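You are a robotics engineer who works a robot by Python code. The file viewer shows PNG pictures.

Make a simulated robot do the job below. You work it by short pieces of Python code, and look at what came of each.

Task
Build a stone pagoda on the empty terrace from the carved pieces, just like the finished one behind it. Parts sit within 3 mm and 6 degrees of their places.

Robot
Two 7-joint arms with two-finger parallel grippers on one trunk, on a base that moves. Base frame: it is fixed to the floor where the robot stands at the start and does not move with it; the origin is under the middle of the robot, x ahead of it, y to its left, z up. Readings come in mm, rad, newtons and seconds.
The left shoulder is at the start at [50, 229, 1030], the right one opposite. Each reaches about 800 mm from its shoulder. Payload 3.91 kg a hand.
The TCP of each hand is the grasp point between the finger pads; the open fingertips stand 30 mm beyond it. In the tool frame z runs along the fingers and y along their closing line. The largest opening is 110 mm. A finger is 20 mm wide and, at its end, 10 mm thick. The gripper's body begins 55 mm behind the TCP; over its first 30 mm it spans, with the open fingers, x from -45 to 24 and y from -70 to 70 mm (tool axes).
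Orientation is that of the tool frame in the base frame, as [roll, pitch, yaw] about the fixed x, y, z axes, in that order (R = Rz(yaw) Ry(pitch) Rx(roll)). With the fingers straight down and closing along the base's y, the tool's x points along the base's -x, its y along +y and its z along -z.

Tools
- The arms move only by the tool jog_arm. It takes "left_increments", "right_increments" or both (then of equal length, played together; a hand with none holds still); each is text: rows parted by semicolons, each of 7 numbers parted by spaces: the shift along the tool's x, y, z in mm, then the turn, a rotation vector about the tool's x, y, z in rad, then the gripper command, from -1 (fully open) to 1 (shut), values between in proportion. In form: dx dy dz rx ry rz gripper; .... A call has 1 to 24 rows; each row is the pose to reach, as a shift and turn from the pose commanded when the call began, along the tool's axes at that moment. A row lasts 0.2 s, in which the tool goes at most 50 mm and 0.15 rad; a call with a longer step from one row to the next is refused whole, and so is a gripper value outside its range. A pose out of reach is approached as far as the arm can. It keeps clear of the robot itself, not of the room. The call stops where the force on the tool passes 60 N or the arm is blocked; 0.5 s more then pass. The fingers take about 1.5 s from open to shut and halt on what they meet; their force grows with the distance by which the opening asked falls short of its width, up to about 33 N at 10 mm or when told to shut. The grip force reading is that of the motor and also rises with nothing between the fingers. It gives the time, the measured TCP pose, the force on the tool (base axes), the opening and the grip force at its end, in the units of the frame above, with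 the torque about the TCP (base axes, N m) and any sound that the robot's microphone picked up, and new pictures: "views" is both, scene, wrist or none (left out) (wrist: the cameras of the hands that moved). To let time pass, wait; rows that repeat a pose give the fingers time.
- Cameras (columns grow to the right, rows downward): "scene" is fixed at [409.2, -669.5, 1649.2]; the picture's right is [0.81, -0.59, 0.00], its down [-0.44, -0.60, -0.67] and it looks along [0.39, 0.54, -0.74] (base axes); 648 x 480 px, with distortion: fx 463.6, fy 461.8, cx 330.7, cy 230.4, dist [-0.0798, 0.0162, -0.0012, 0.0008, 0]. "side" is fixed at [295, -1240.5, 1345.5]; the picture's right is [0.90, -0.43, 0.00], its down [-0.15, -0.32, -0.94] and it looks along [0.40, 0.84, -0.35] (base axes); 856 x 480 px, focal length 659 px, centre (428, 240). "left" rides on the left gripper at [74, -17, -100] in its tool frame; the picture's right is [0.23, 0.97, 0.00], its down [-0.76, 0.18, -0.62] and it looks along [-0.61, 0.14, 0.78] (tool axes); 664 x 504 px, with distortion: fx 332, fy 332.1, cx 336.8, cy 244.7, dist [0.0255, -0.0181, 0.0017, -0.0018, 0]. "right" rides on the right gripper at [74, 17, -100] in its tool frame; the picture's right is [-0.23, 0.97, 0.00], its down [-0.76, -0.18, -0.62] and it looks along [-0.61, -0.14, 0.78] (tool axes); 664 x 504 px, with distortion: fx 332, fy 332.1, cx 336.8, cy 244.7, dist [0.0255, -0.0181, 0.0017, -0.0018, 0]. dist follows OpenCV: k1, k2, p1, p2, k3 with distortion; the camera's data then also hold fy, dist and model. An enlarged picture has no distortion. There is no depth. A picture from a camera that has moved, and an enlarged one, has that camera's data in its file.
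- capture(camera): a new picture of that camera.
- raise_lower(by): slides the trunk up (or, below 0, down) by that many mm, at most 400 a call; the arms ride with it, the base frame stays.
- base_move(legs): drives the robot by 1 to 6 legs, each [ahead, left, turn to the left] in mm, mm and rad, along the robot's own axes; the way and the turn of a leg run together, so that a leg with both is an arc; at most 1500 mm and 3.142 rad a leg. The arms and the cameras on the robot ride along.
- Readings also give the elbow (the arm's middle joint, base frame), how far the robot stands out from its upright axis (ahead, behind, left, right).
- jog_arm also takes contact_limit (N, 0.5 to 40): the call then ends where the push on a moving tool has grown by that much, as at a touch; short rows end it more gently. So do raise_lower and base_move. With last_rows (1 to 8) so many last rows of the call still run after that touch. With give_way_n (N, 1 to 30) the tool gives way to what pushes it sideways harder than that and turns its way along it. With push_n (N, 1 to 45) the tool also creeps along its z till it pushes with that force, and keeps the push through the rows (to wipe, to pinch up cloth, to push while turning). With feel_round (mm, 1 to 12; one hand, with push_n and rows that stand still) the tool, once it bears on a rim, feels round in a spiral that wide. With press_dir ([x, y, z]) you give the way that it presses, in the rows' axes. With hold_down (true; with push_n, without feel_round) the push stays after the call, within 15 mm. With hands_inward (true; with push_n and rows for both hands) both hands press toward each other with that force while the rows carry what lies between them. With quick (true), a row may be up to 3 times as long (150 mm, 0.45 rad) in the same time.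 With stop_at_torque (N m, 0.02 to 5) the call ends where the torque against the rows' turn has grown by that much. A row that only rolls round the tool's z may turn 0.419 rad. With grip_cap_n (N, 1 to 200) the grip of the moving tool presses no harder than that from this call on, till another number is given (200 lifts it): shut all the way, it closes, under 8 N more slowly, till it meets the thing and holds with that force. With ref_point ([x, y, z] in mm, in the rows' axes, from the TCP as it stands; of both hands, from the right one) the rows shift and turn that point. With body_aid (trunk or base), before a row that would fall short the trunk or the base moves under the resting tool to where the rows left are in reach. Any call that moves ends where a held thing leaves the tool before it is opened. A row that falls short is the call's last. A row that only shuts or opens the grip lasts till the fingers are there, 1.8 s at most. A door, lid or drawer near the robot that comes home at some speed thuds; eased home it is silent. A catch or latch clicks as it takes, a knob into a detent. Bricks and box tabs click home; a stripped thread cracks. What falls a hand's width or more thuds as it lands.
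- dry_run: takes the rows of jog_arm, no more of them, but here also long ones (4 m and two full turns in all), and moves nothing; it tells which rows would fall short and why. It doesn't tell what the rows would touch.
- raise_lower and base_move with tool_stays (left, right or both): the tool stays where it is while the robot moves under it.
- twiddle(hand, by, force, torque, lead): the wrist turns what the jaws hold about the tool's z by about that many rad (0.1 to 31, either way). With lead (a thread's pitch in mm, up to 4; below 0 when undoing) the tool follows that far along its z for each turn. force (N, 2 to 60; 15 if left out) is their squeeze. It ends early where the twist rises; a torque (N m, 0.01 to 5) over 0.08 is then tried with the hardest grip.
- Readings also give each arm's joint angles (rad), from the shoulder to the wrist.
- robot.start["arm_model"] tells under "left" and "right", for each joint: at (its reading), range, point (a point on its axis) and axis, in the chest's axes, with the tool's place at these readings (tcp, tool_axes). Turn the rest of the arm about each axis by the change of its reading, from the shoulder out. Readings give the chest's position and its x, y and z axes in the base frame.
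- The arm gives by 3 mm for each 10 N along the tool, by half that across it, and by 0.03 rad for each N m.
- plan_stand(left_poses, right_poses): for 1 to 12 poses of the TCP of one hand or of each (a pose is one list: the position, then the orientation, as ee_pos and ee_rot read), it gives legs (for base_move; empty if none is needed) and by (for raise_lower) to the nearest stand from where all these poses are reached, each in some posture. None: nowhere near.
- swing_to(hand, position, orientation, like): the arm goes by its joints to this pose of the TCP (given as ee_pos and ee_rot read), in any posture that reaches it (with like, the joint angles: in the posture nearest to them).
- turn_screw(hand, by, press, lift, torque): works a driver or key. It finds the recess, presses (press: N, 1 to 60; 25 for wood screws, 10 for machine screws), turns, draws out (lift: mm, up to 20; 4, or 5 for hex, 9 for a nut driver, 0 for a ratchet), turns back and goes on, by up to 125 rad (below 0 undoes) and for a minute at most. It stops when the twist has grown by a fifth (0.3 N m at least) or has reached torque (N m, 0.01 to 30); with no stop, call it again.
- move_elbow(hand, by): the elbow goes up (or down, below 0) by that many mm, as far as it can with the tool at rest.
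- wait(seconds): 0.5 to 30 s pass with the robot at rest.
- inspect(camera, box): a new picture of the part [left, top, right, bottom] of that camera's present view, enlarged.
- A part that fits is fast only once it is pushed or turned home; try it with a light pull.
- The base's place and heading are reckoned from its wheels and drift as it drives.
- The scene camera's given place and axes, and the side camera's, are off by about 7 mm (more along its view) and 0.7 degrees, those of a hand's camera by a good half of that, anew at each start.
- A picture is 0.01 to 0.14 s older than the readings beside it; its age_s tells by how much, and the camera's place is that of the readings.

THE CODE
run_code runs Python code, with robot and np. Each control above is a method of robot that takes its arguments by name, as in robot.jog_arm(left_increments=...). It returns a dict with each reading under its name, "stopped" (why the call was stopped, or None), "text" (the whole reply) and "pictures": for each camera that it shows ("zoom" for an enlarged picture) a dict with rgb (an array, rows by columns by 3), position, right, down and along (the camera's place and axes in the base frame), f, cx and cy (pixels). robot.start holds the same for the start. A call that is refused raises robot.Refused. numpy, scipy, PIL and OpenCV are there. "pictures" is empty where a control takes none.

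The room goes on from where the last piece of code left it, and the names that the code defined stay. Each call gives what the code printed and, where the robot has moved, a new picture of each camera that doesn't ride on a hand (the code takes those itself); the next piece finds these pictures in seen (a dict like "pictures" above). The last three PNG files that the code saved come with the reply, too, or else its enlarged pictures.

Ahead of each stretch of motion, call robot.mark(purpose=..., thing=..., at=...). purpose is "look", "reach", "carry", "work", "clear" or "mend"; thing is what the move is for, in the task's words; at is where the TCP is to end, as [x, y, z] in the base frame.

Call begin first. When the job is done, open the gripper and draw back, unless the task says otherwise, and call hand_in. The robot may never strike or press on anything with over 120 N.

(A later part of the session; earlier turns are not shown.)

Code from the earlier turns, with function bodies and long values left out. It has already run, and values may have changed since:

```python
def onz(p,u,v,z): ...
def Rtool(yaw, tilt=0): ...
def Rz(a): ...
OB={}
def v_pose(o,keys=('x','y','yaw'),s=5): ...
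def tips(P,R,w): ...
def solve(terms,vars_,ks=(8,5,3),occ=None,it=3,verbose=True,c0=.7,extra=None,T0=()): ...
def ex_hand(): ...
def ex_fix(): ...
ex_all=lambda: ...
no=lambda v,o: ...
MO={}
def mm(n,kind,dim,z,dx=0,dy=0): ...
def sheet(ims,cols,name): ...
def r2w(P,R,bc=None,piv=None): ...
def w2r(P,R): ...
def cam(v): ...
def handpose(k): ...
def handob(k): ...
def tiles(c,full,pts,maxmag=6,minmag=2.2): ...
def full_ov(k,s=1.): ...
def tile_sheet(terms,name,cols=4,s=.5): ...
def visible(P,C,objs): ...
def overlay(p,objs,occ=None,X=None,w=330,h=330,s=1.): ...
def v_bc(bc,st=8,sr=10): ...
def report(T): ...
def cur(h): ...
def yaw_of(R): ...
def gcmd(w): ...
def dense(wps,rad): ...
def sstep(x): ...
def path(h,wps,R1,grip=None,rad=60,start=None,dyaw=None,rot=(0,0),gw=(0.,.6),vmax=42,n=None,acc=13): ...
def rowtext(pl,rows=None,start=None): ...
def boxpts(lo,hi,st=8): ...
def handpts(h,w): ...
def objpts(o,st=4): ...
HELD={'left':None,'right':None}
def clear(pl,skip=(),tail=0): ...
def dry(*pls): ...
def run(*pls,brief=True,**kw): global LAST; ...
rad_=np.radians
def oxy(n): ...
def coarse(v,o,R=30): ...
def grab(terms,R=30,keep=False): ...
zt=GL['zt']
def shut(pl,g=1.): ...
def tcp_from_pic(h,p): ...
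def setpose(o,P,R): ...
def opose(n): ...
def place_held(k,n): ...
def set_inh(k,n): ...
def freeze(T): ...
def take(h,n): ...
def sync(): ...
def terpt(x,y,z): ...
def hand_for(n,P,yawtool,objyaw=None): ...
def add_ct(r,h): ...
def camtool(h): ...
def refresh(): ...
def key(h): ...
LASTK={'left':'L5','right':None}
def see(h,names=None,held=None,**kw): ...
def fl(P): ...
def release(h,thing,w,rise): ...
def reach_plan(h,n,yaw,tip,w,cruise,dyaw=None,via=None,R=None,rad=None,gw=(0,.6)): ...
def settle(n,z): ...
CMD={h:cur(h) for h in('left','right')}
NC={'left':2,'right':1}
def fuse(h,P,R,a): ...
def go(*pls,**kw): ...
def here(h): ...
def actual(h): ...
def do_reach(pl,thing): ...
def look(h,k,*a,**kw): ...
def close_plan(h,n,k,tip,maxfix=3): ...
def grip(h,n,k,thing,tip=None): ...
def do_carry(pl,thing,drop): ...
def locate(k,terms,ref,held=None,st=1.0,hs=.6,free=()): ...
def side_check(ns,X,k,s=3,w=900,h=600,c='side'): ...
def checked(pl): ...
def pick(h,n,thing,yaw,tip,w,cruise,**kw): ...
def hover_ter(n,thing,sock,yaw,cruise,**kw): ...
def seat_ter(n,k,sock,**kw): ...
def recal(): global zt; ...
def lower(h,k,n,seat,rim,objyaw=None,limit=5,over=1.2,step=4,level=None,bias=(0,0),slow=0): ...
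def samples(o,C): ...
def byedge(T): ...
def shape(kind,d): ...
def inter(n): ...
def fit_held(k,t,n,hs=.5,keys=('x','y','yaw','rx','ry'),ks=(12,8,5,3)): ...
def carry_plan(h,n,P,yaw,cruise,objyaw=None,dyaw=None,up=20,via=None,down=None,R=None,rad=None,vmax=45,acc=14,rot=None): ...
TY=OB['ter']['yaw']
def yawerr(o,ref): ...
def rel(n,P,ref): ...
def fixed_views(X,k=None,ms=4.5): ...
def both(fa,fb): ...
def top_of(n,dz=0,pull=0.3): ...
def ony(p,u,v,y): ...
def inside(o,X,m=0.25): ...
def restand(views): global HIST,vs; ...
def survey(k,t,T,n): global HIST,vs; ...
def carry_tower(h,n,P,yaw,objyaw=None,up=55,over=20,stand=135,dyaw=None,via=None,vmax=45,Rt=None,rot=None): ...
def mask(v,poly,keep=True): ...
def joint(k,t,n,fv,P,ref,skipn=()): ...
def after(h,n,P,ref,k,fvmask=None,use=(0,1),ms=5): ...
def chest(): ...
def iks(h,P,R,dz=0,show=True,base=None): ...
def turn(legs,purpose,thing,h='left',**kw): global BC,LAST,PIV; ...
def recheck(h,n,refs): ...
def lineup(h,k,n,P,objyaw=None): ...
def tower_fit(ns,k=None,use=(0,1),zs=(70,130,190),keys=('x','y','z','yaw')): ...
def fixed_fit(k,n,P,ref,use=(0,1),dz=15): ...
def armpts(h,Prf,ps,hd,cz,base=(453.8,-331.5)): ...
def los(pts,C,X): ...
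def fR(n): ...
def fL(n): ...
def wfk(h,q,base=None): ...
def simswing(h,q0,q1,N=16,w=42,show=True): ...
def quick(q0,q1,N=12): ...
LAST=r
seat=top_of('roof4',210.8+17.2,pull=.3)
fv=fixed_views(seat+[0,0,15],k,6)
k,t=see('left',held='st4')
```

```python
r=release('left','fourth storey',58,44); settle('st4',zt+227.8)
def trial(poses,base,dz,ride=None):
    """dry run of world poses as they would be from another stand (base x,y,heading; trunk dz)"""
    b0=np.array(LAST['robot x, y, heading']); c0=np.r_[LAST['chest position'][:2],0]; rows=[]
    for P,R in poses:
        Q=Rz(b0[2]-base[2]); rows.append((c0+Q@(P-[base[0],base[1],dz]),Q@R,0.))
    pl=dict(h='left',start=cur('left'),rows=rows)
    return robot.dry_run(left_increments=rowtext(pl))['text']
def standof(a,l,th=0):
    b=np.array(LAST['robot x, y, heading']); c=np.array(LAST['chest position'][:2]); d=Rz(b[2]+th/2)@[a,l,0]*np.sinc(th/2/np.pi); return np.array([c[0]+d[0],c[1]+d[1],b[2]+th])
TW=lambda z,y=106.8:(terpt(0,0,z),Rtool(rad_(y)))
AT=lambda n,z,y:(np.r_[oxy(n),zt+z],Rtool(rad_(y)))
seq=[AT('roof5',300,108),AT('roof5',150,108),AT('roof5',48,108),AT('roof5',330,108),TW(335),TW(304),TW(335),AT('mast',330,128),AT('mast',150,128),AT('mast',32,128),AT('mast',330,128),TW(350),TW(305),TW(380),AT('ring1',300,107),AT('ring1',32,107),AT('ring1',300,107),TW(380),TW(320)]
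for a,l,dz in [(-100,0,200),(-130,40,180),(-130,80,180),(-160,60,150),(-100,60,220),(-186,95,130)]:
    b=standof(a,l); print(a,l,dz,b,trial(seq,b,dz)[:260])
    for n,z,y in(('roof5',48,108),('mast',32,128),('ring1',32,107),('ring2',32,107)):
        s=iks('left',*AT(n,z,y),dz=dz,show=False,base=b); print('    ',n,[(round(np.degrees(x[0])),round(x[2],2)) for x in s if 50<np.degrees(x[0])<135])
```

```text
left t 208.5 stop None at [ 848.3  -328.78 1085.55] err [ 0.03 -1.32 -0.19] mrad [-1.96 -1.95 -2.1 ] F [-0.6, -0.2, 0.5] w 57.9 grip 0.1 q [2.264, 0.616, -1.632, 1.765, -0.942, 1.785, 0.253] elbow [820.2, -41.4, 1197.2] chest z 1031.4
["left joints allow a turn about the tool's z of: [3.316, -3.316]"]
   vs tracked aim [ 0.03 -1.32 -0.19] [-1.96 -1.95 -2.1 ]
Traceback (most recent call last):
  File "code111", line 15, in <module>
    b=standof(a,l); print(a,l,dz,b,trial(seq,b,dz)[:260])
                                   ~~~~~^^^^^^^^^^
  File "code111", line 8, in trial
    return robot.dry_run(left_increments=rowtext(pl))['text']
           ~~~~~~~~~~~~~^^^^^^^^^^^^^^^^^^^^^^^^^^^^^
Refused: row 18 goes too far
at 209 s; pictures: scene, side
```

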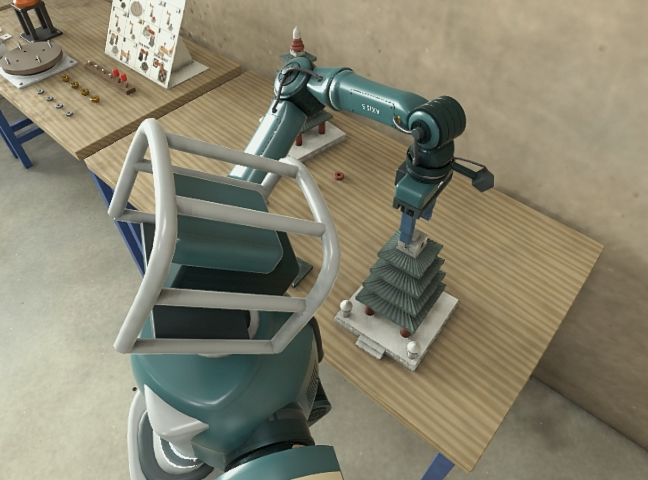

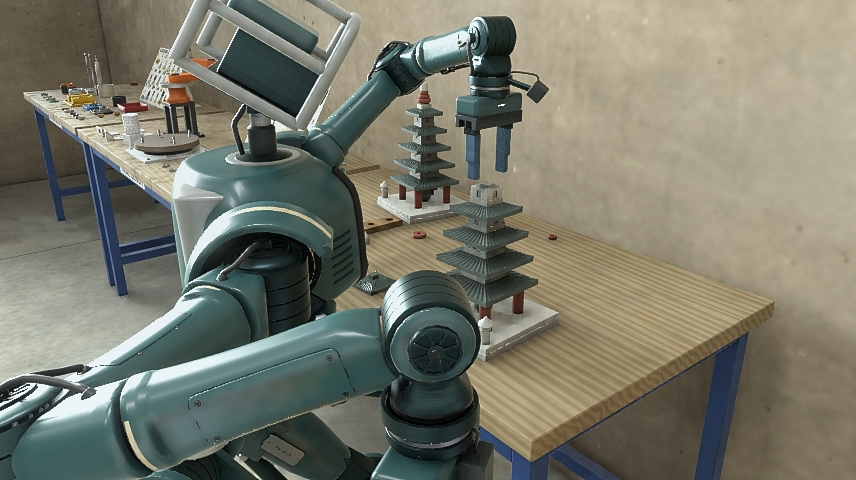

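```python
def SIDE(n,z,y=106.8,d=150):
    c=terpt(0,0,z); u=np.r_[oxy(n)-c[:2],0]; return (c+u/np.linalg.norm(u)*d,Rtool(rad_(y)))
seq=[SIDE('roof5',300),AT('roof5',120,108),AT('roof5',48,108),AT('roof5',120,108),SIDE('roof5',335),TW(335),TW(304),SIDE('mast',335),AT('mast',140,128),AT('mast',32,128),AT('mast',120,128),SIDE('mast',340),TW(340),TW(380),SIDE('ring1',380),AT('ring1',100,107),AT('ring1',32,107),SIDE('ring1',380)]
for a,l,dz in [(-100,0,200),(-130,40,180),(-130,80,180),(-160,60,150),(-100,60,220),(-186,95,130)]:
    b=standof(a,l); print(a,l,dz,b,trial(seq,b,dz)[:260])
    for n,z,y in(('roof5',48,108),('mast',32,128),('ring1',32,107),('ring2',32,107)):
        s=iks('left',*AT(n,z,y),dz=dz,show=False,base=b); print('    ',n,[(round(np.degrees(x[0])),round(float(x[2]),2)) for x in s if 50<np.degrees(x[0])<135])
```

```text
-100 0 200 [ 359.   -299.38   -0.33] every row is in reach
     roof5 [(60, 0.14), (70, 0.36), (80, 0.36), (90, 0.36)]
     mast [(60, 0.31)]
     ring1 [(60, 0.7), (70, 0.98), (80, 0.89), (90, 0.8), (100, 0.72), (110, 0.64), (120, 0.56), (130, 0.49)]
     ring2 []
-130 40 180 [ 343.44 -251.86   -0.33] every row is in reach
     roof5 [(60, 0.12), (70, 0.38), (80, 0.38), (90, 0.38), (100, 0.38), (110, 0.38), (120, 0.35)]
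     mast [(60, 0.1), (70, 0.27), (80, 0.27)]
     ring1 [(60, 0.54), (70, 0.89), (80, 0.86), (90, 0.77), (100, 0.68), (110, 0.59), (120, 0.51), (130, 0.44)]
     ring2 [(60, 0.37), (70, 0.37), (80, 0.37), (90, 0.37), (100, 0.37), (110, 0.37), (120, 0.37), (130, 0.37)]
-130 80 180 [ 356.28 -213.98   -0.33] left hand would fall short: row 9 (row 9: joint 4 at its end (1 is at the shoulder); short by 24.0 mm and 0.035 rad; another posture of the arm reaches the last pose; with body_aid the robot looks for a place from which the rows are in reach)
     roof5 [(60, 0.14), (70, 0.37), (80, 0.37), (90, 0.37), (100, 0.37), (110, 0.37), (120, 0.35), (130, 0.24)]
     mast [(60, 0.09), (70, 0.23), (80, 0.23), (90, 0.23)]
     ring1 [(60, 0.47), (70, 0.83), (80, 0.87), (90, 0.77), (100, 0.67), (110, 0.57), (120, 0.48), (130, 0.4)]
     ring2 [(60, 0.58), (70, 0.68), (80, 0.68), (90, 0.68), (100, 0.68), (110, 0.66), (120, 0.61), (130, 0.53)]
-160 60 150 [ 321.45 -223.29   -0.33] every row is in reach
     roof5 [(60, 0.14), (70, 0.38), (80, 0.41), (90, 0.41), (100, 0.41), (110, 0.4), (120, 0.28), (130, 0.17)]
     mast [(70, 0.25), (80, 0.25), (90, 0.25)]
     ring1 [(60, 0.44), (70, 0.75), (80, 0.82), (90, 0.72), (100, 0.63), (110, 0.54), (120, 0.46), (130, 0.38)]
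     ring2 [(60, 0.22), (70, 0.22), (80, 0.22), (90, 0.22), (100, 0.22), (110, 0.22), (120, 0.22), (130, 0.22)]
-100 60 220 [ 378.27 -242.56   -0.33] left hand would fall short: row 9 (row 9: joint 4 at its end (1 is at the shoulder); short by 94.0 mm and 0.122 rad; another posture of the arm reaches the last pose; with body_aid the robot looks for a place from which the rows are in reach)
     roof5 [(60, 0.16), (70, 0.38), (80, 0.38), (90, 0.38), (100, 0.38), (110, 0.38)]
     mast [(60, 0.29), (70, 0.29)]
     ring1 [(60, 0.65), (70, 1.03), (80, 0.93), (90, 0.83), (100, 0.74), (110, 0.65), (120, 0.56), (130, 0.46)]
     ring2 [(60, 0.65), (70, 0.65), (80, 0.65), (90, 0.65), (100, 0.65), (110, 0.65), (120, 0.65), (130, 0.51)]
-186 95 130 [ 308.07 -181.79   -0.33] every row is in reach
     roof5 [(60, 0.19), (70, 0.41), (80, 0.46), (90, 0.46), (100, 0.46), (110, 0.37), (120, 0.24), (130, 0.13)]
     mast [(60, 0.03), (70, 0.26), (80, 0.26), (90, 0.26), (100, 0.26), (110, 0.26), (120, 0.26)]
     ring1 [(60, 0.39), (70, 0.67), (80, 0.78), (90, 0.69), (100, 0.59), (110, 0.5), (120, 0.42), (130, 0.34)]
     ring2 [(60, 0.19), (70, 0.19), (80, 0.19), (90, 0.19), (100, 0.19), (110, 0.19), (120, 0.19), (130, 0.19)]
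at 209 s; pictures: scene, side
```

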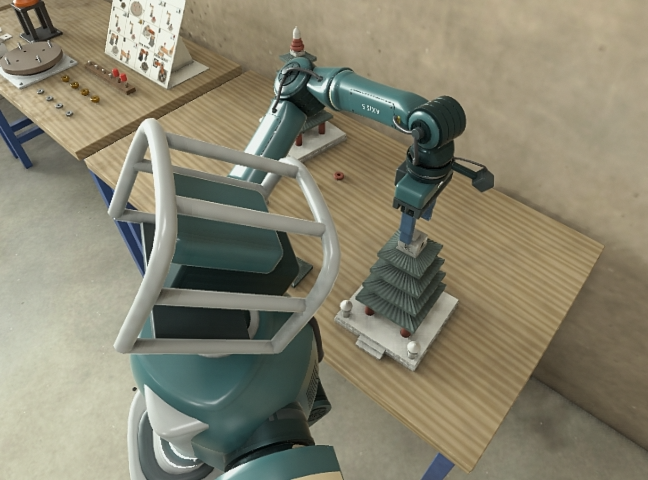

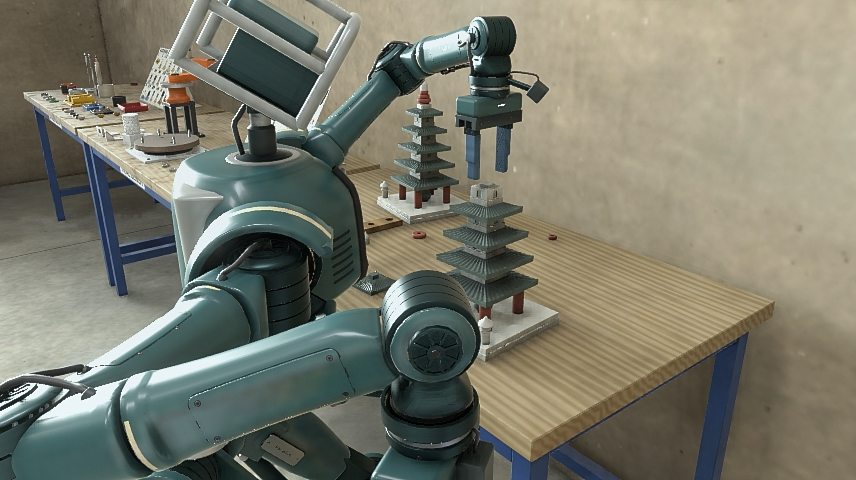

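```python
b=standof(-140,50); print(b,trial(seq,b,170)[:200])
seq2=[SIDE('ring1',380),AT('ring1',100,107),AT('ring1',32,107),SIDE('ring1',380),TW(380),SIDE('ring2',380),AT('ring2',100,107),AT('ring2',32,107),AT('ring2',100,107),SIDE('ring2',380),TW(380)]
print(trial(seq2,b,170)[:300])
seq3=[TW(380),SIDE('ring3',380),AT('ring3',100,107),AT('ring3',32,107),AT('ring3',100,107),SIDE('ring3',380),TW(380),SIDE('fin',380),AT('fin',120,130),AT('fin',36,130),AT('fin',120,130),SIDE('fin',380),TW(380)]
for bx,by,hd,dz in [(455,-250,-45,170),(455,-200,-45,170),(455,-280,-40,120),(470,-200,-40,170),(455,-150,-45,170),(480,-230,-35,170),(500,-230,-30,170),(440,-200,-52,170)]:
    b2=np.array([bx,by,rad_(hd)]); print(bx,by,hd,dz,trial(seq3,b2,dz)[:230])
ps=seen['side']; pc=seen['scene']
```

```text
[ 337.18 -239.18   -0.33] every row is in reach
every row is in reach
455 -250 -45 170 left hand would fall short: row 9, 10, 11, 12 (row 9: joint 4, 6 at its end (1 is at the shoulder); short by 384.0 mm and 0.384 rad; another posture of the arm reaches the last pose; with body_aid the robot looks for a place from 
455 -200 -45 170 left hand would fall short: row 9, 10, 11, 12 (row 9: joint 4 at its end (1 is at the shoulder); short by 364.0 mm and 0.367 rad; another posture of the arm reaches the last pose; with body_aid the robot looks for a place from whi
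455 -280 -40 120 left hand would fall short: row 9, 10, 11, 12 (row 9: joint 1, 6 at its end (1 is at the shoulder); short by 409.0 mm and 0.419 rad; another posture of the arm reaches the last pose; with body_aid the robot looks for a place from 
470 -200 -40 170 left hand would fall short: row 9, 10, 11, 12 (row 9: joint 4 at its end (1 is at the shoulder); short by 358.0 mm and 0.349 rad; another posture of the arm reaches the last pose; with body_aid the robot looks for a place from whi
455 -150 -45 170 left hand would fall short: row 9, 10, 11, 12 (row 9: joint 4 at its end (1 is at the shoulder); short by 335.0 mm and 0.332 rad; another posture of the arm reaches the last pose; with body_aid the robot looks for a place from whi
480 -230 -35 170 left hand would fall short: row 9, 10, 11, 12 (row 9: joint 4 at its end (1 is at the shoulder); short by 362.0 mm and 0.367 rad; another posture of the arm reaches the last pose; with body_aid the robot looks for a place from whi
500 -230 -30 170 left hand would fall short: row 9, 10, 11, 12 (row 9: joint 4 at its end (1 is at the shoulder); short by 362.0 mm and 0.349 rad; another posture of the arm reaches the last pose; with body_aid the robot looks for a place from whi
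440 -200 -52 170 left hand would fall short: row 9, 10, 11, 12 (row 9: joint 4, 6 at its end (1 is at the shoulder); short by 374.0 mm and 0.384 rad; another posture of the arm reaches the last pose; with body_aid the robot looks for a place from 
at 209 s; pictures: scene, side
```

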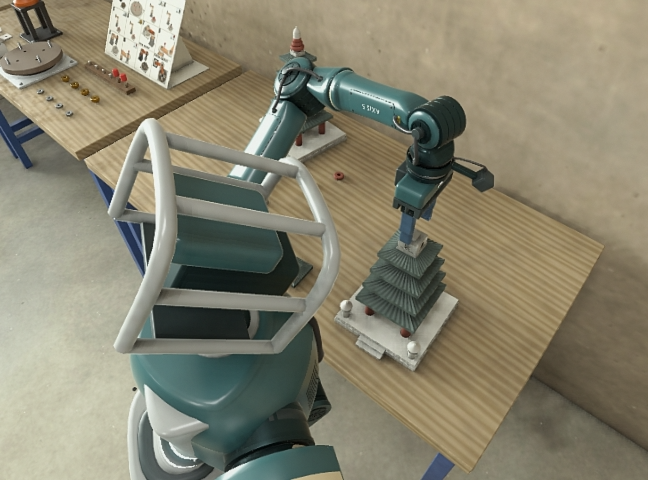

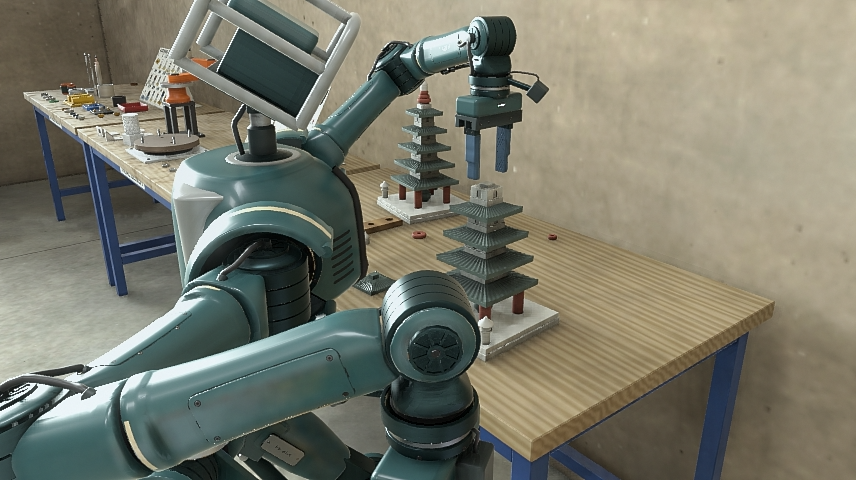

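```python
r=turn([[-140,50,0]],'reach','top roof'); assert not r['stopped']
robot.mark(purpose='reach',thing='top roof',at=fl(cur('left')[0]))
r=robot.raise_lower(by=170,tool_stays='left'); LAST=r; print(r['text'])
for hh in('left','right'): CMD[hh]=cur(hh); NC[hh]=1; LASTK[hh]=None
kl,tl=see('left'); print([x[0]['name'] for x in tl]); full_ov(kl)
```

```text
{'t': 210.1, 'stopped': None, 'left_ee_pos': [731.9, -238.1, 1085.6], 'right_ee_pos': [354.5, -800.7, 944.6], 'right_joint angles': [1.56, 2.091, -1.206, 2.058, -1.391, 1.876, -2.683], 'right_elbow': [91.9, -690.4, 1038.0], 'robot x, y, heading': [338.3, -240.8, -0.328], 'chest position': [335.6, -238.3, 1031.2], 'left_contact_force': [-1.2, -0.3, 0.3], 'left_gripper_width': 57.9}
t: 213.2
left_ee_pos: [730.5, -237.5, 1083.8]
left_ee_rot: [-3.141, -0.003, -1.274]
left_contact_force: [0.1, 0.4, -0.2]
left_wrist_torque: [0.0, 0.02, 0.04]
left_gripper_width: 57.9
left_finger_force: 0.0
left_joint angles: [2.012, 0.688, -1.819, 2.061, -1.251, 1.449, 0.365]
left_elbow: [731.0, 60.6, 1303.0]
right_ee_pos: [354.2, -798.8, 1115.0]
right_ee_rot: [3.139, 0.002, 2.354]
right_contact_force: [-0.2, -0.4, 0.3]
right_wrist_torque: [0.0, 0.01, 0.02]
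right_gripper_width: 63.4
right_finger_force: 0.1
right_joint angles: [1.562, 2.089, -1.206, 2.058, -1.391, 1.88, -2.681]
right_elbow: [90.6, -690.0, 1208.7]
trunk travel left (down, up): [-421.0, 82.0]
robot x, y, heading: [337.8, -240.4, -0.328]
stands out: [457.0, 295.0, 475.0, 589.0]
chest position: [336.3, -238.6, 1199.3]
chest axes: [[0.9473, -0.3204, 0.0], [0.3204, 0.9473, 0.0], [0.0, 0.0, 1.0]]
['ter', 'L1', 'mast', 'ring1', 'ring2', 'roof5']
at 213 s; pictures: scene, side, 951_zoom.png, 952_zoom.png, 953_zoom.png
```

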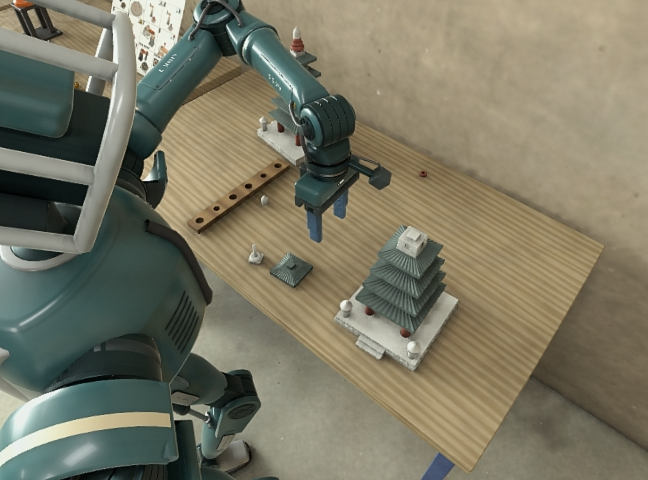

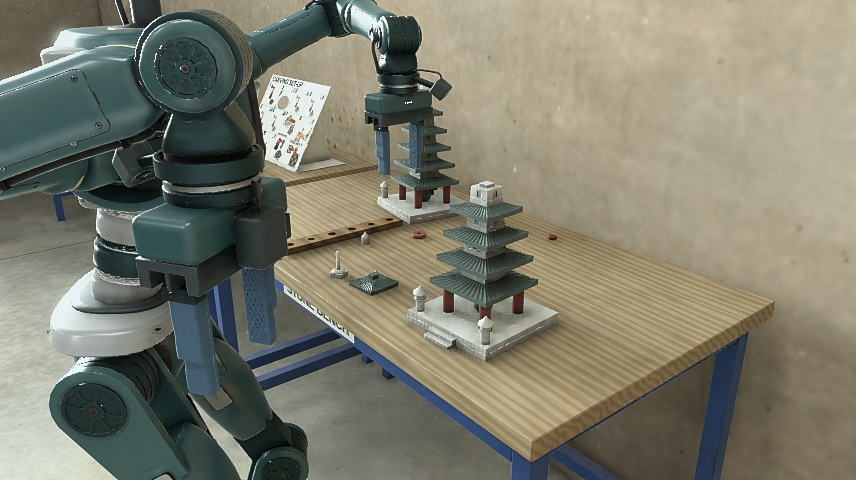

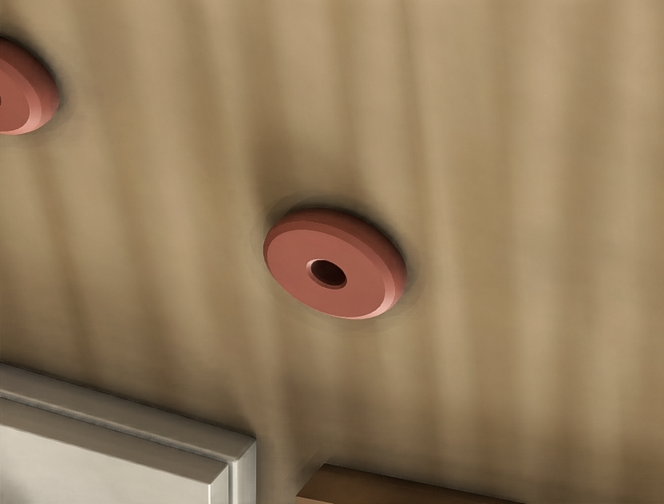

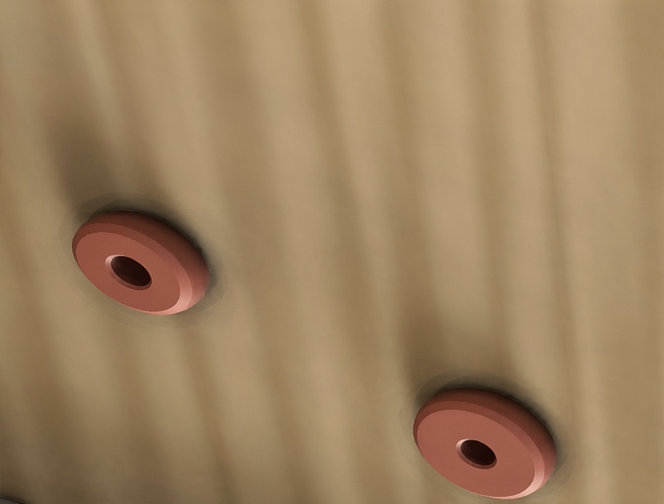

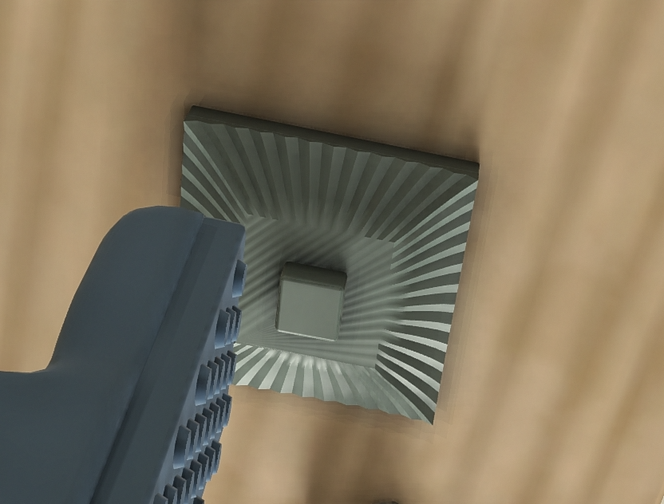

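```python
restand([(kl,tl)])
V=tower_fit(['roofA','roof2','roof3','roof4','st4'],None,zs=(100,170,235))
sheet([overlay(cam(v),[OB[n] for n in ['roof2','roof3','roof4','st4']],v['occ']) for v in V[4:]],2,'a.png')
print({n:(o['kind'],round(o['z']-zt,1)) for n,o in MO.items()})
```

```text
ter [-1.43  2.36  0.01  0.14]; L1 [-0.21  1.91 -0.36  0.  ]; mast [-0.53  2.7   0.14 -0.31]; ring1 [-0.26  3.38  0.38  0.  ]; ring2 [0.66 3.25 0.37 0.  ]; roof5 [0.04 1.94 1.49 0.03]; 
n 663 median|r| 0.49 out 0.13
n 664 median|r| 0.44 out 0.09
L72 ter 14 2.97 0.79 | L72 L1 55 0.6 0.04 | L72 mast 130 0.38 0.05 | L72 ring1 93 0.92 0.32 | L72 ring2 90 0.4 0.19 | L72 roof5 282 0.55 0.06 | 
BC [-0.91  0.95  0.22  0.56  0.55  1.22] [0.71 0.81 0.28 0.39 0.37 0.99] [array([-0.  , -0.  , -0.81, -0.41,  0.29,  0.  ])]
n 2942 median|r| 0.33 out 0.07
   roofA [ 0.31  0.6  75.83  0.    0.    3.12]
   roof2 [  0.44  -0.28 120.67   0.     0.    -4.3 ]
   roof3 [  0.39  -0.75 165.65   0.     0.     1.78]
   roof4 [ -0.01   0.05 210.77   0.     0.     2.  ]
   st4 [ -0.12  -0.5  227.85   0.     0.     0.37]
{'ter': ('ter', np.float64(-1.2)), 'p0': ('pil', np.float64(10.1)), 'p1': ('pil', np.float64(10.1)), 'p2': ('pil', np.float64(10.1)), 'p3': ('pil', np.float64(10.1)), 'L1': ('lan', np.float64(10.5)), 'L2': ('lan', np.float64(10.1)), 'urn': ('urn', np.float64(10.2)), 'roofA': ('roof', np.float64(74.9)), 'st1': ('sto', np.float64(92.2)), 'roof2': ('roof', np.float64(120.4)), 'st2': ('sto', np.float64(137.5)), 'roof3': ('roof', np.float64(165.8)), 'st3': ('sto', np.float64(182.9)), 'roof4': ('roof', np.float64(211.1)), 'st4': ('sto', np.float64(228.3)), 'roof5': ('roof', np.float64(256.5)), 'mast': ('mast', np.float64(273.7)), 'ring1': ('ring', np.float64(288.4)), 'ring2': ('ring', np.float64(298.7)), 'ring3':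 ('ring', np.float64(308.6)), 'fin': ('fin', np.float64(318.8))}
at 213 s; pictures: a.png
```

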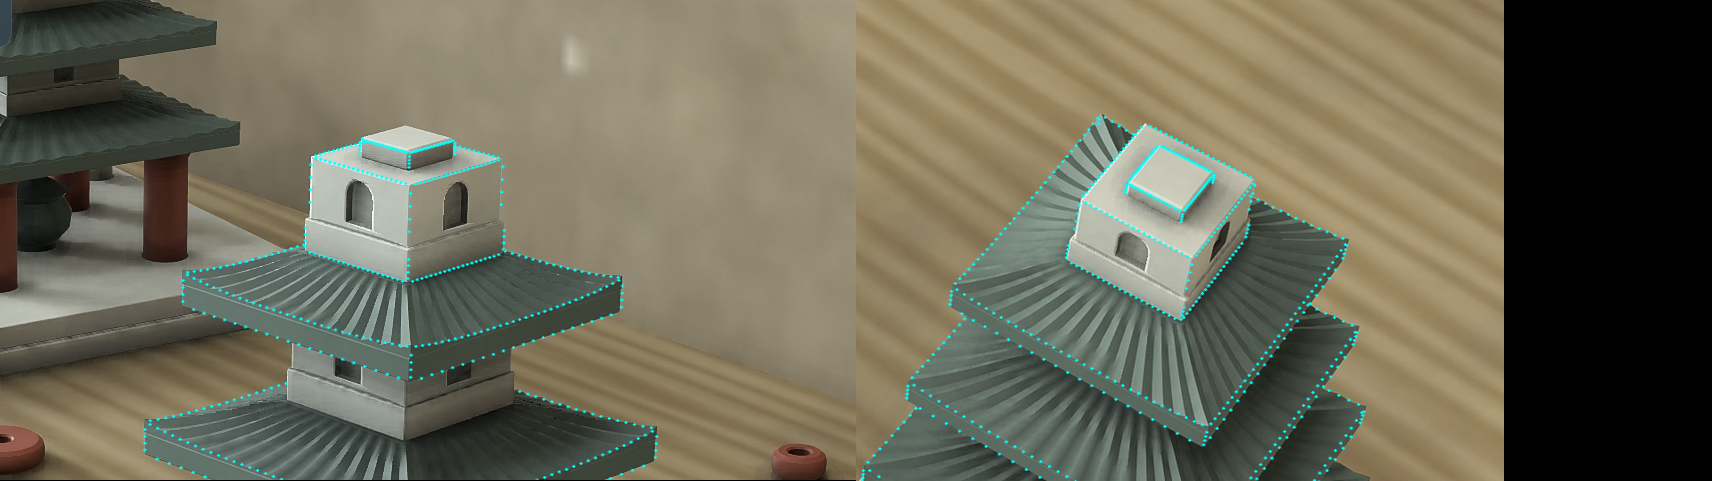

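```python
S=here('left'); R=Rtool(OB['roof5']['yaw']+np.pi/2); tgt=np.r_[oxy('roof5'),zt+22+30]
pl=path('left',[tgt+[0,0,100],tgt],R,grip=gcmd(35),start=S,rad=[(120,80)],rot=(0,60)); clear(pl); checked(pl)
r=do_reach(pl,'top roof'); assert not r['stopped']
k,t=see('left'); T=grab(t); survey(k,t,T,'roof5')
```

```text
left 11 rows; near: {'fing-roof5': (8.3, 10), 'fing-table': (22.0, 10)}
left t 215.8 stop None at [725.54 -98.69 834.68] err [ 0.32 -2.48  1.67] mrad [-2.45  3.35  2.25] F [0.3, 0.4, -0.3] w 35.0 grip 0.0 q [1.508, 1.052, -2.157, 2.136, -1.977, 1.056, 0.271] elbow [697.1, 157.1, 1176.0] chest z 1199.8
["left joints allow a turn about the tool's z of: [3.316, -2.793]"]
   vs tracked aim [ 0.32 -2.48  1.67] [-2.45  3.35  2.25]
mast [ 0.07 -2.2  -0.42 -0.63]; roof5 [ 0.27 -1.62 -0.41 -0.03]; 
n 291 median|r| 0.37 out 0.04
stop [-0.18  1.74  0.47  0.38  0.13 -0.14]
{(0, '-y'): (20, 0.0), (2, '+x'): (20, -0.1), (2, '+y'): (20, -0.5), (2, '-x'): (20, -0.1), (2, '-y'): (20, 0.1), (4, '+x'): (20, 0.2), (4, '+y'): (22, 0.3), (4, '-x'): (13, 0.4), (4, '-y'): (32, -0.4), (5, '+x'): (20, -0.1), (5, '-y'): (20, -0.3)}
roof5 in hand [-1.21 -1.18 52.67] lean mrad [1.23 3.53] yaw -0.1
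at 216 s; pictures: scene, side, 970_zoom.png, 971_zoom.png
```

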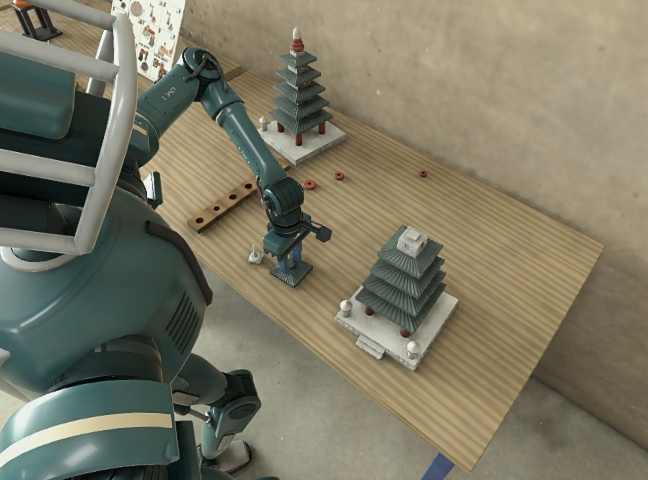

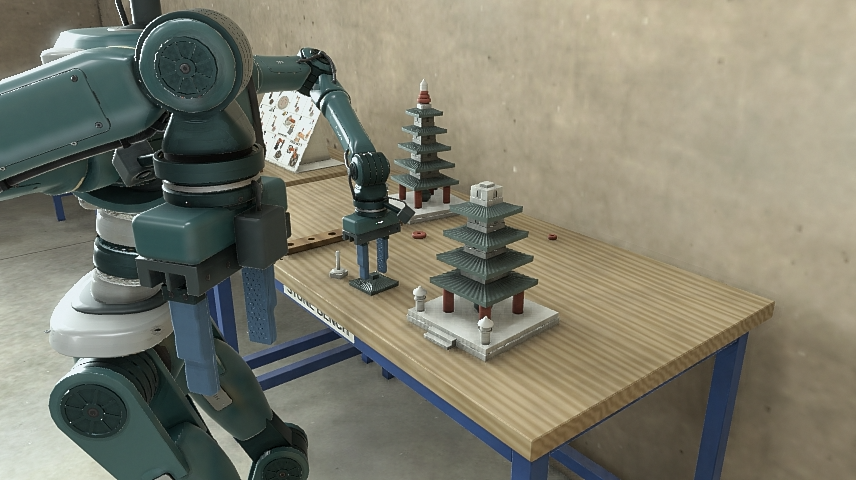

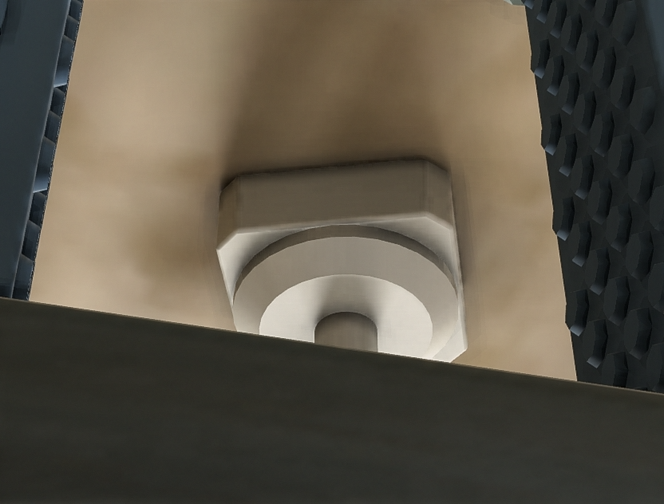

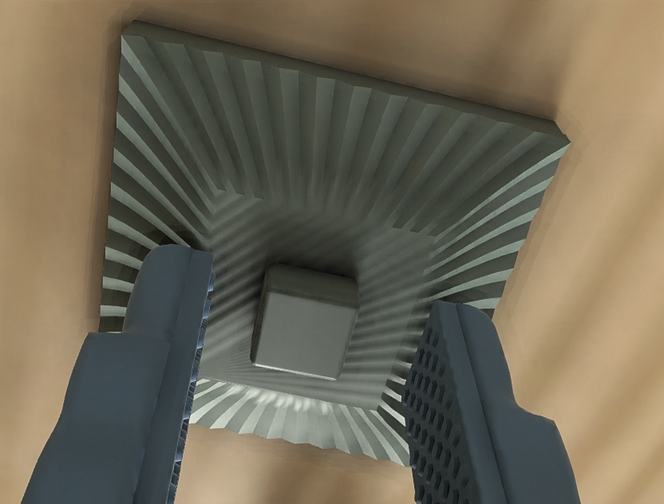

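```python
r=grip('left','roof5',k,'top roof',tip=18.4)
k,t=see('left',held='roof5'); fit_held(k,t,'roof5',keys=('x','y','yaw'))
seat=top_of('st4',227.85+27.9,pull=.4); print(seat-terpt(0,0,0))
pl=carry_tower('left','roof5',seat+[0,0,10],106.8,objyaw=TY,up=70,over=20,stand=150); dry(pl)
```

```text
line-up [-1.18 -1.12  4.27] 0
left t 216.8 stop None at [726.63 -95.89 831.38] err [0.57 0.1  1.81] mrad [-1.23  1.67  1.13] F [-0.2, -0.7, 0.0] w 15.2 grip 32.9 q [1.499, 1.056, -2.161, 2.129, -1.984, 1.047, 0.264] elbow [695.4, 159.7, 1175.3] chest z 1199.7
["left joints allow a turn about the tool's z of: [3.316, -2.793]"]
   vs tracked aim [0.57 0.1  1.81] [-1.23  1.67  1.13]
n 175 median|r| 0.28 out 0.03
roof5 in hand [ 1.07  0.22 48.84] lean mrad [1.23 3.53] yaw -0.1
[ -0.03  -0.11 255.75]
left 14 rows; near: {'held-st4': (3.8, 13), 'held-table': (7.9, 0), 'fing-st4': (22.6, 13), 'fing-table': (26.7, 0), 'held-roof4': (29.4, 13), 'held-mast': (34.4, 0)}
every row is in reach
at 217 s; pictures: scene, side, 975_zoom.png, 976_zoom.png
```

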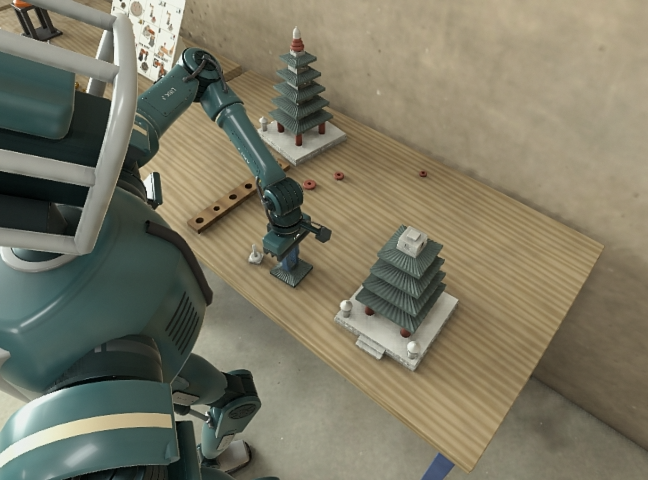

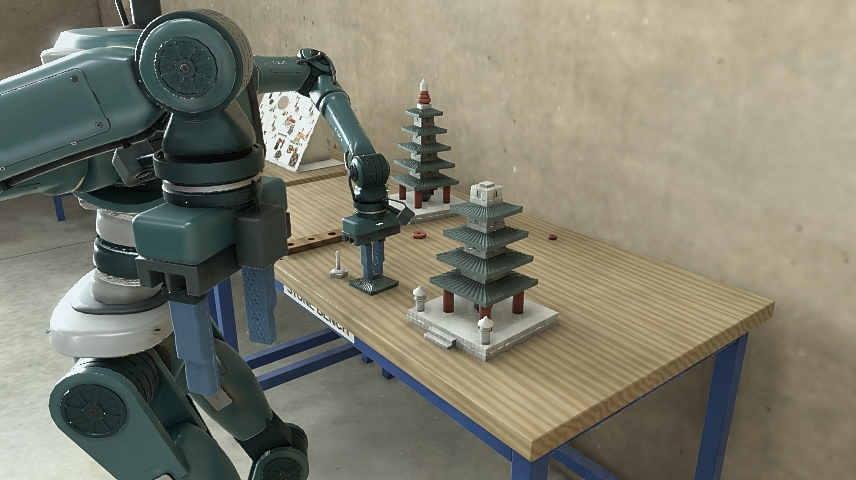

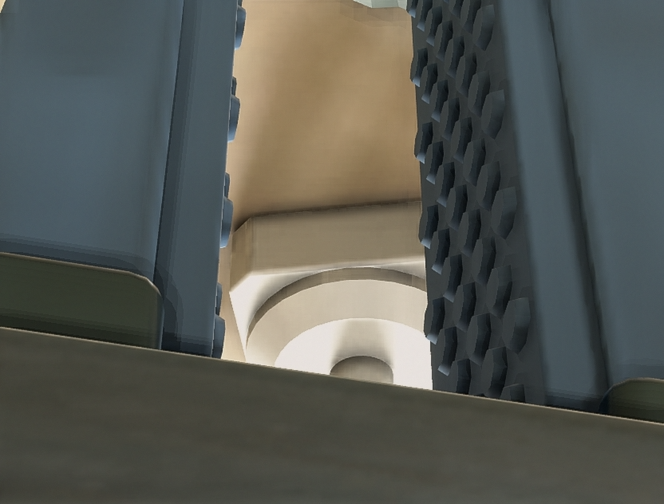

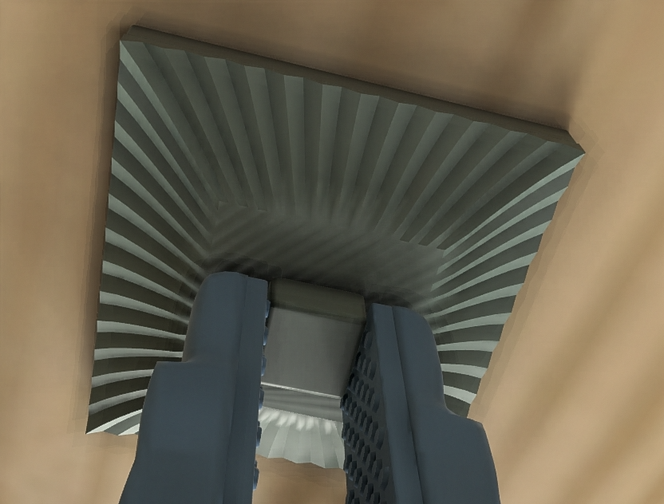

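```python
pl=checked(carry_tower('left','roof5',seat+[0,0,11.5],106.8,objyaw=TY,up=70,over=20,stand=150))
r=do_carry(pl,'top roof',11.5); assert not r['stopped']
k,t=see('left',held='roof5'); fit_held(k,t,'roof5',hs=1.0); fv=fixed_views(seat+[0,0,15],k,6)
joint(k,t,'roof5',fv,seat,TY,skipn=('st3',))
```

```text
left 14 rows; near: {'held-st4': (5.3, 13), 'held-table': (7.9, 0), 'fing-st4': (24.1, 13), 'fing-table': (26.8, 0), 'held-roof4': (30.9, 13), 'held-mast': (34.4, 0)}
left t 218.4 stop stopped in row 6 (left hand): the held thing left the tool; the commanded pose is now the measured one at [ 738.13 -122.55  955.56] err [-108.18  204.41 -141.54] mrad [-4.35 -3.04 20.62] F [-1.2, -0.4, 0.4] w 0.0 grip 23.2 q [1.717, 1.089, -1.957, 2.243, -1.677, 1.321, 0.222] elbow [692.9, 162.0, 1217.7] chest z 1202.3
["left joints allow a turn about the tool's z of: [3.142, -2.793]", 'stopped in row 6 (left hand): the held thing left the tool; the commanded pose is now the measured one']
Traceback (most recent call last):
  File "code118", line 2, in <module>
    r=do_carry(pl,'top roof',11.5); assert not r['stopped']
                                           ^^^^^^^^^^^^^^^^
AssertionError
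at 218 s; pictures: scene, side
```

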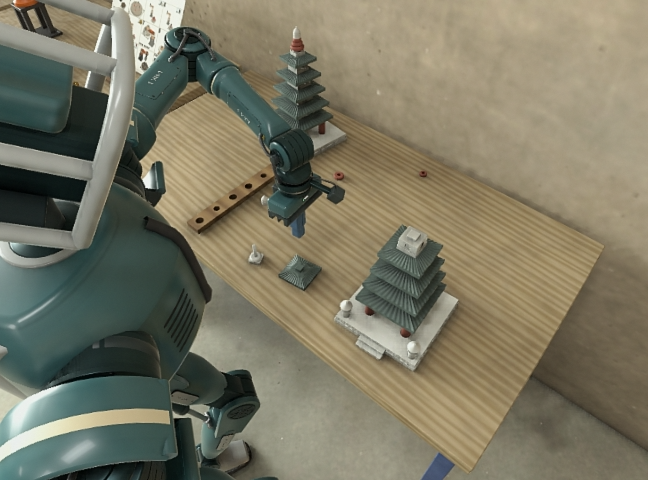

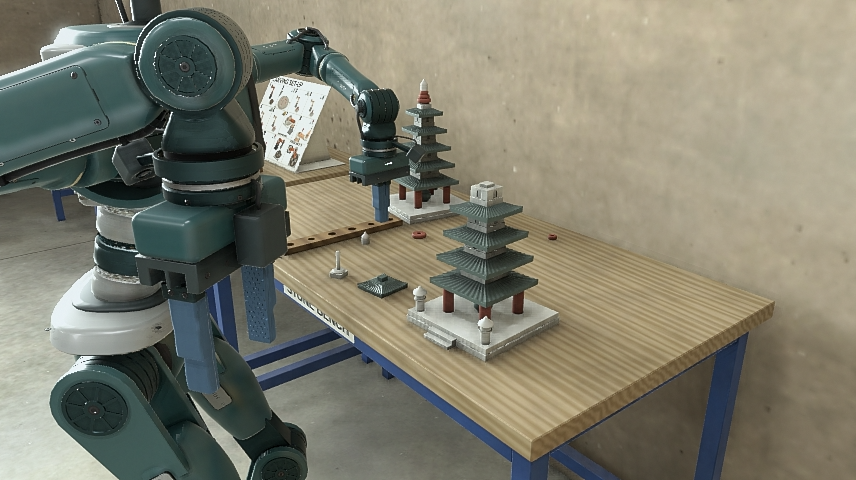

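```python
print(r['text'])
HELD['left']=None
o=OB['roof5']; pc=seen['scene']; ps=seen['side']
v0=dict(p=pc,cam='scene'); X=onz(cam(v0),300,266,zt+25); print(X)
o.update(x=X[0],y=X[1],z=zt,rx=0.,ry=0.,yaw=.3); o.pop('R',None); print(o)
fv=fixed_views(np.r_[X[:2],zt+12]+[-20,20,0],None,5)
sheet([v['p']['rgb'] for v in fv],2,'a.png')
```

```text
t: 218.4
left_ee_pos: [739.1, -123.9, 955.5]
left_ee_rot: [3.14, -0.007, -1.257]
left_contact_force: [-1.2, -0.4, 0.4]
left_wrist_torque: [0.0, 0.03, -0.01]
left_gripper_width: 0.0
left_finger_force: 23.2
left_joint angles: [1.717, 1.089, -1.957, 2.243, -1.677, 1.321, 0.222]
left_elbow: [692.9, 162.0, 1217.7]
right_ee_pos: [354.0, -799.4, 1115.0]
right_ee_rot: [3.139, 0.001, 2.354]
right_contact_force: [0.1, -0.4, 0.2]
right_wrist_torque: [-0.03, 0.03, -0.01]
right_gripper_width: 63.4
right_finger_force: 0.0
right_joint angles: [1.553, 2.094, -1.211, 2.063, -1.393, 1.866, -2.684]
right_elbow: [89.6, -689.1, 1209.7]
left joints allow a turn about the tool's z of: [3.142, -2.793]
trunk travel left (down, up): [-424.0, 79.0]
robot x, y, heading: [337.8, -240.3, -0.328]
stands out: [429.0, 295.0, 561.0, 587.0]
chest position: [336.3, -235.7, 1202.3]
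chest axes: [[0.9473, -0.3203, 0.0001], [0.3203, 0.9473, -0.0011], [0.0002, 0.0011, 1.0]]
stopped in row 6 (left hand): the held thing left the tool; the commanded pose is now the measured one
[ 739.69 -112.38  806.01]
{'kind': 'roof', 'dim': 'roof5', 'x': np.float64(739.6916111353027), 'y': np.float64(-112.3842915033789), 'z': np.float64(781.0141845572357), 'yaw': 0.3, 'rx': 0.0, 'ry': 0.0}
at 218 s; pictures: a.png
```

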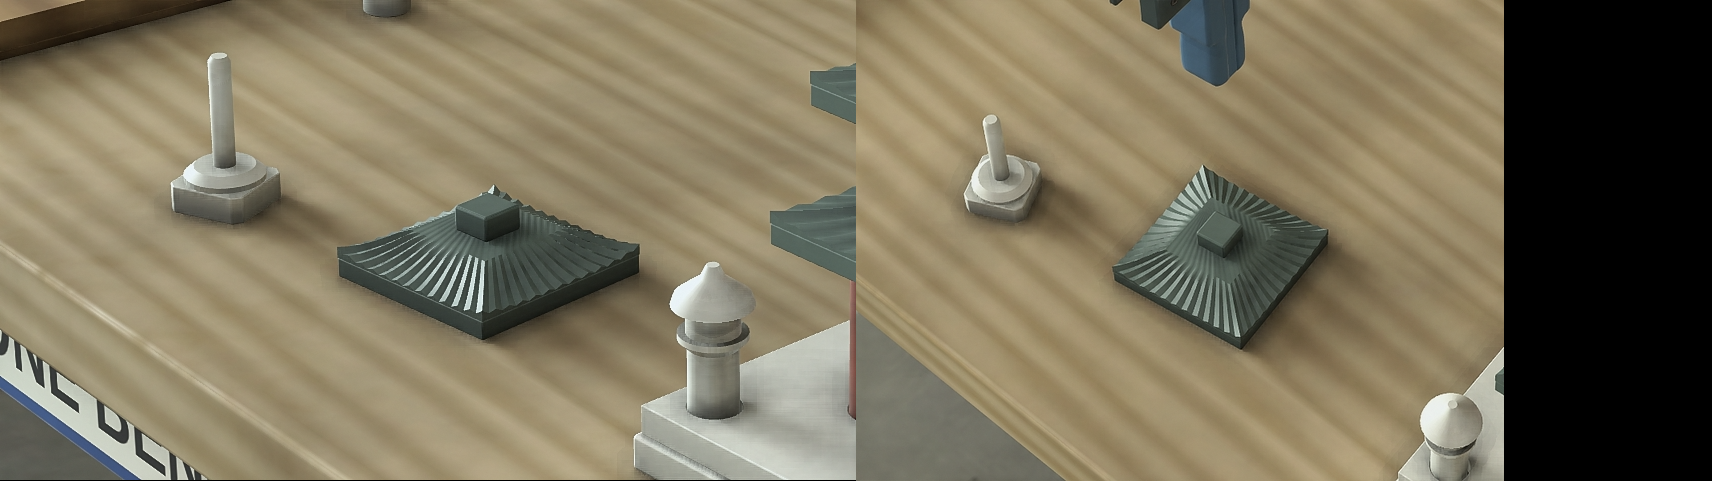

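```python
best=None
for y0 in (.25,.35,.45):
    o.update(x=X[0],y=X[1],z=zt,yaw=y0)
    TU,sd=solve([(v,o) for v in fv],v_pose(o,('x','y','yaw'),6),ks=(30,20,12,6,3),it=2); print(o['x'],o['y'],np.degrees(o['yaw']))
m=OB['mast']; m0=(m['x'],m['y'],m['yaw']); TU,sd=solve([(v,m) for v in fv],v_pose(m,('x','y','yaw'),1),ks=(5,3),it=2); print(m0,m['x'],m['y'],m['yaw'])
k,t=see('left'); 
vv=fixed_views(cur('left')[0]-[0,0,20],None,6)
sheet([overlay(cam(v),[o,m],v['occ']) for v in fv]+[v['p']['rgb'] for v in vv],2,'a.png')
```

```text
n 635 median|r| 0.26 out 0.07
737.3051952804035 -114.55527134116821 20.66539106919993
n 635 median|r| 0.26 out 0.07
737.3048941436081 -114.55524637145035 20.669863278844208
n 634 median|r| 0.25 out 0.07
737.3051278345077 -114.55496204113886 20.67328137137185
n 242 median|r| 0.17 out 0.02
(np.float64(676.1296037868789), np.float64(-19.495521767667864), np.float64(0.6531664832624638)) 676.2174856381605 -19.365429477869018 0.6622111068756298
at 218 s; pictures: a.png
```

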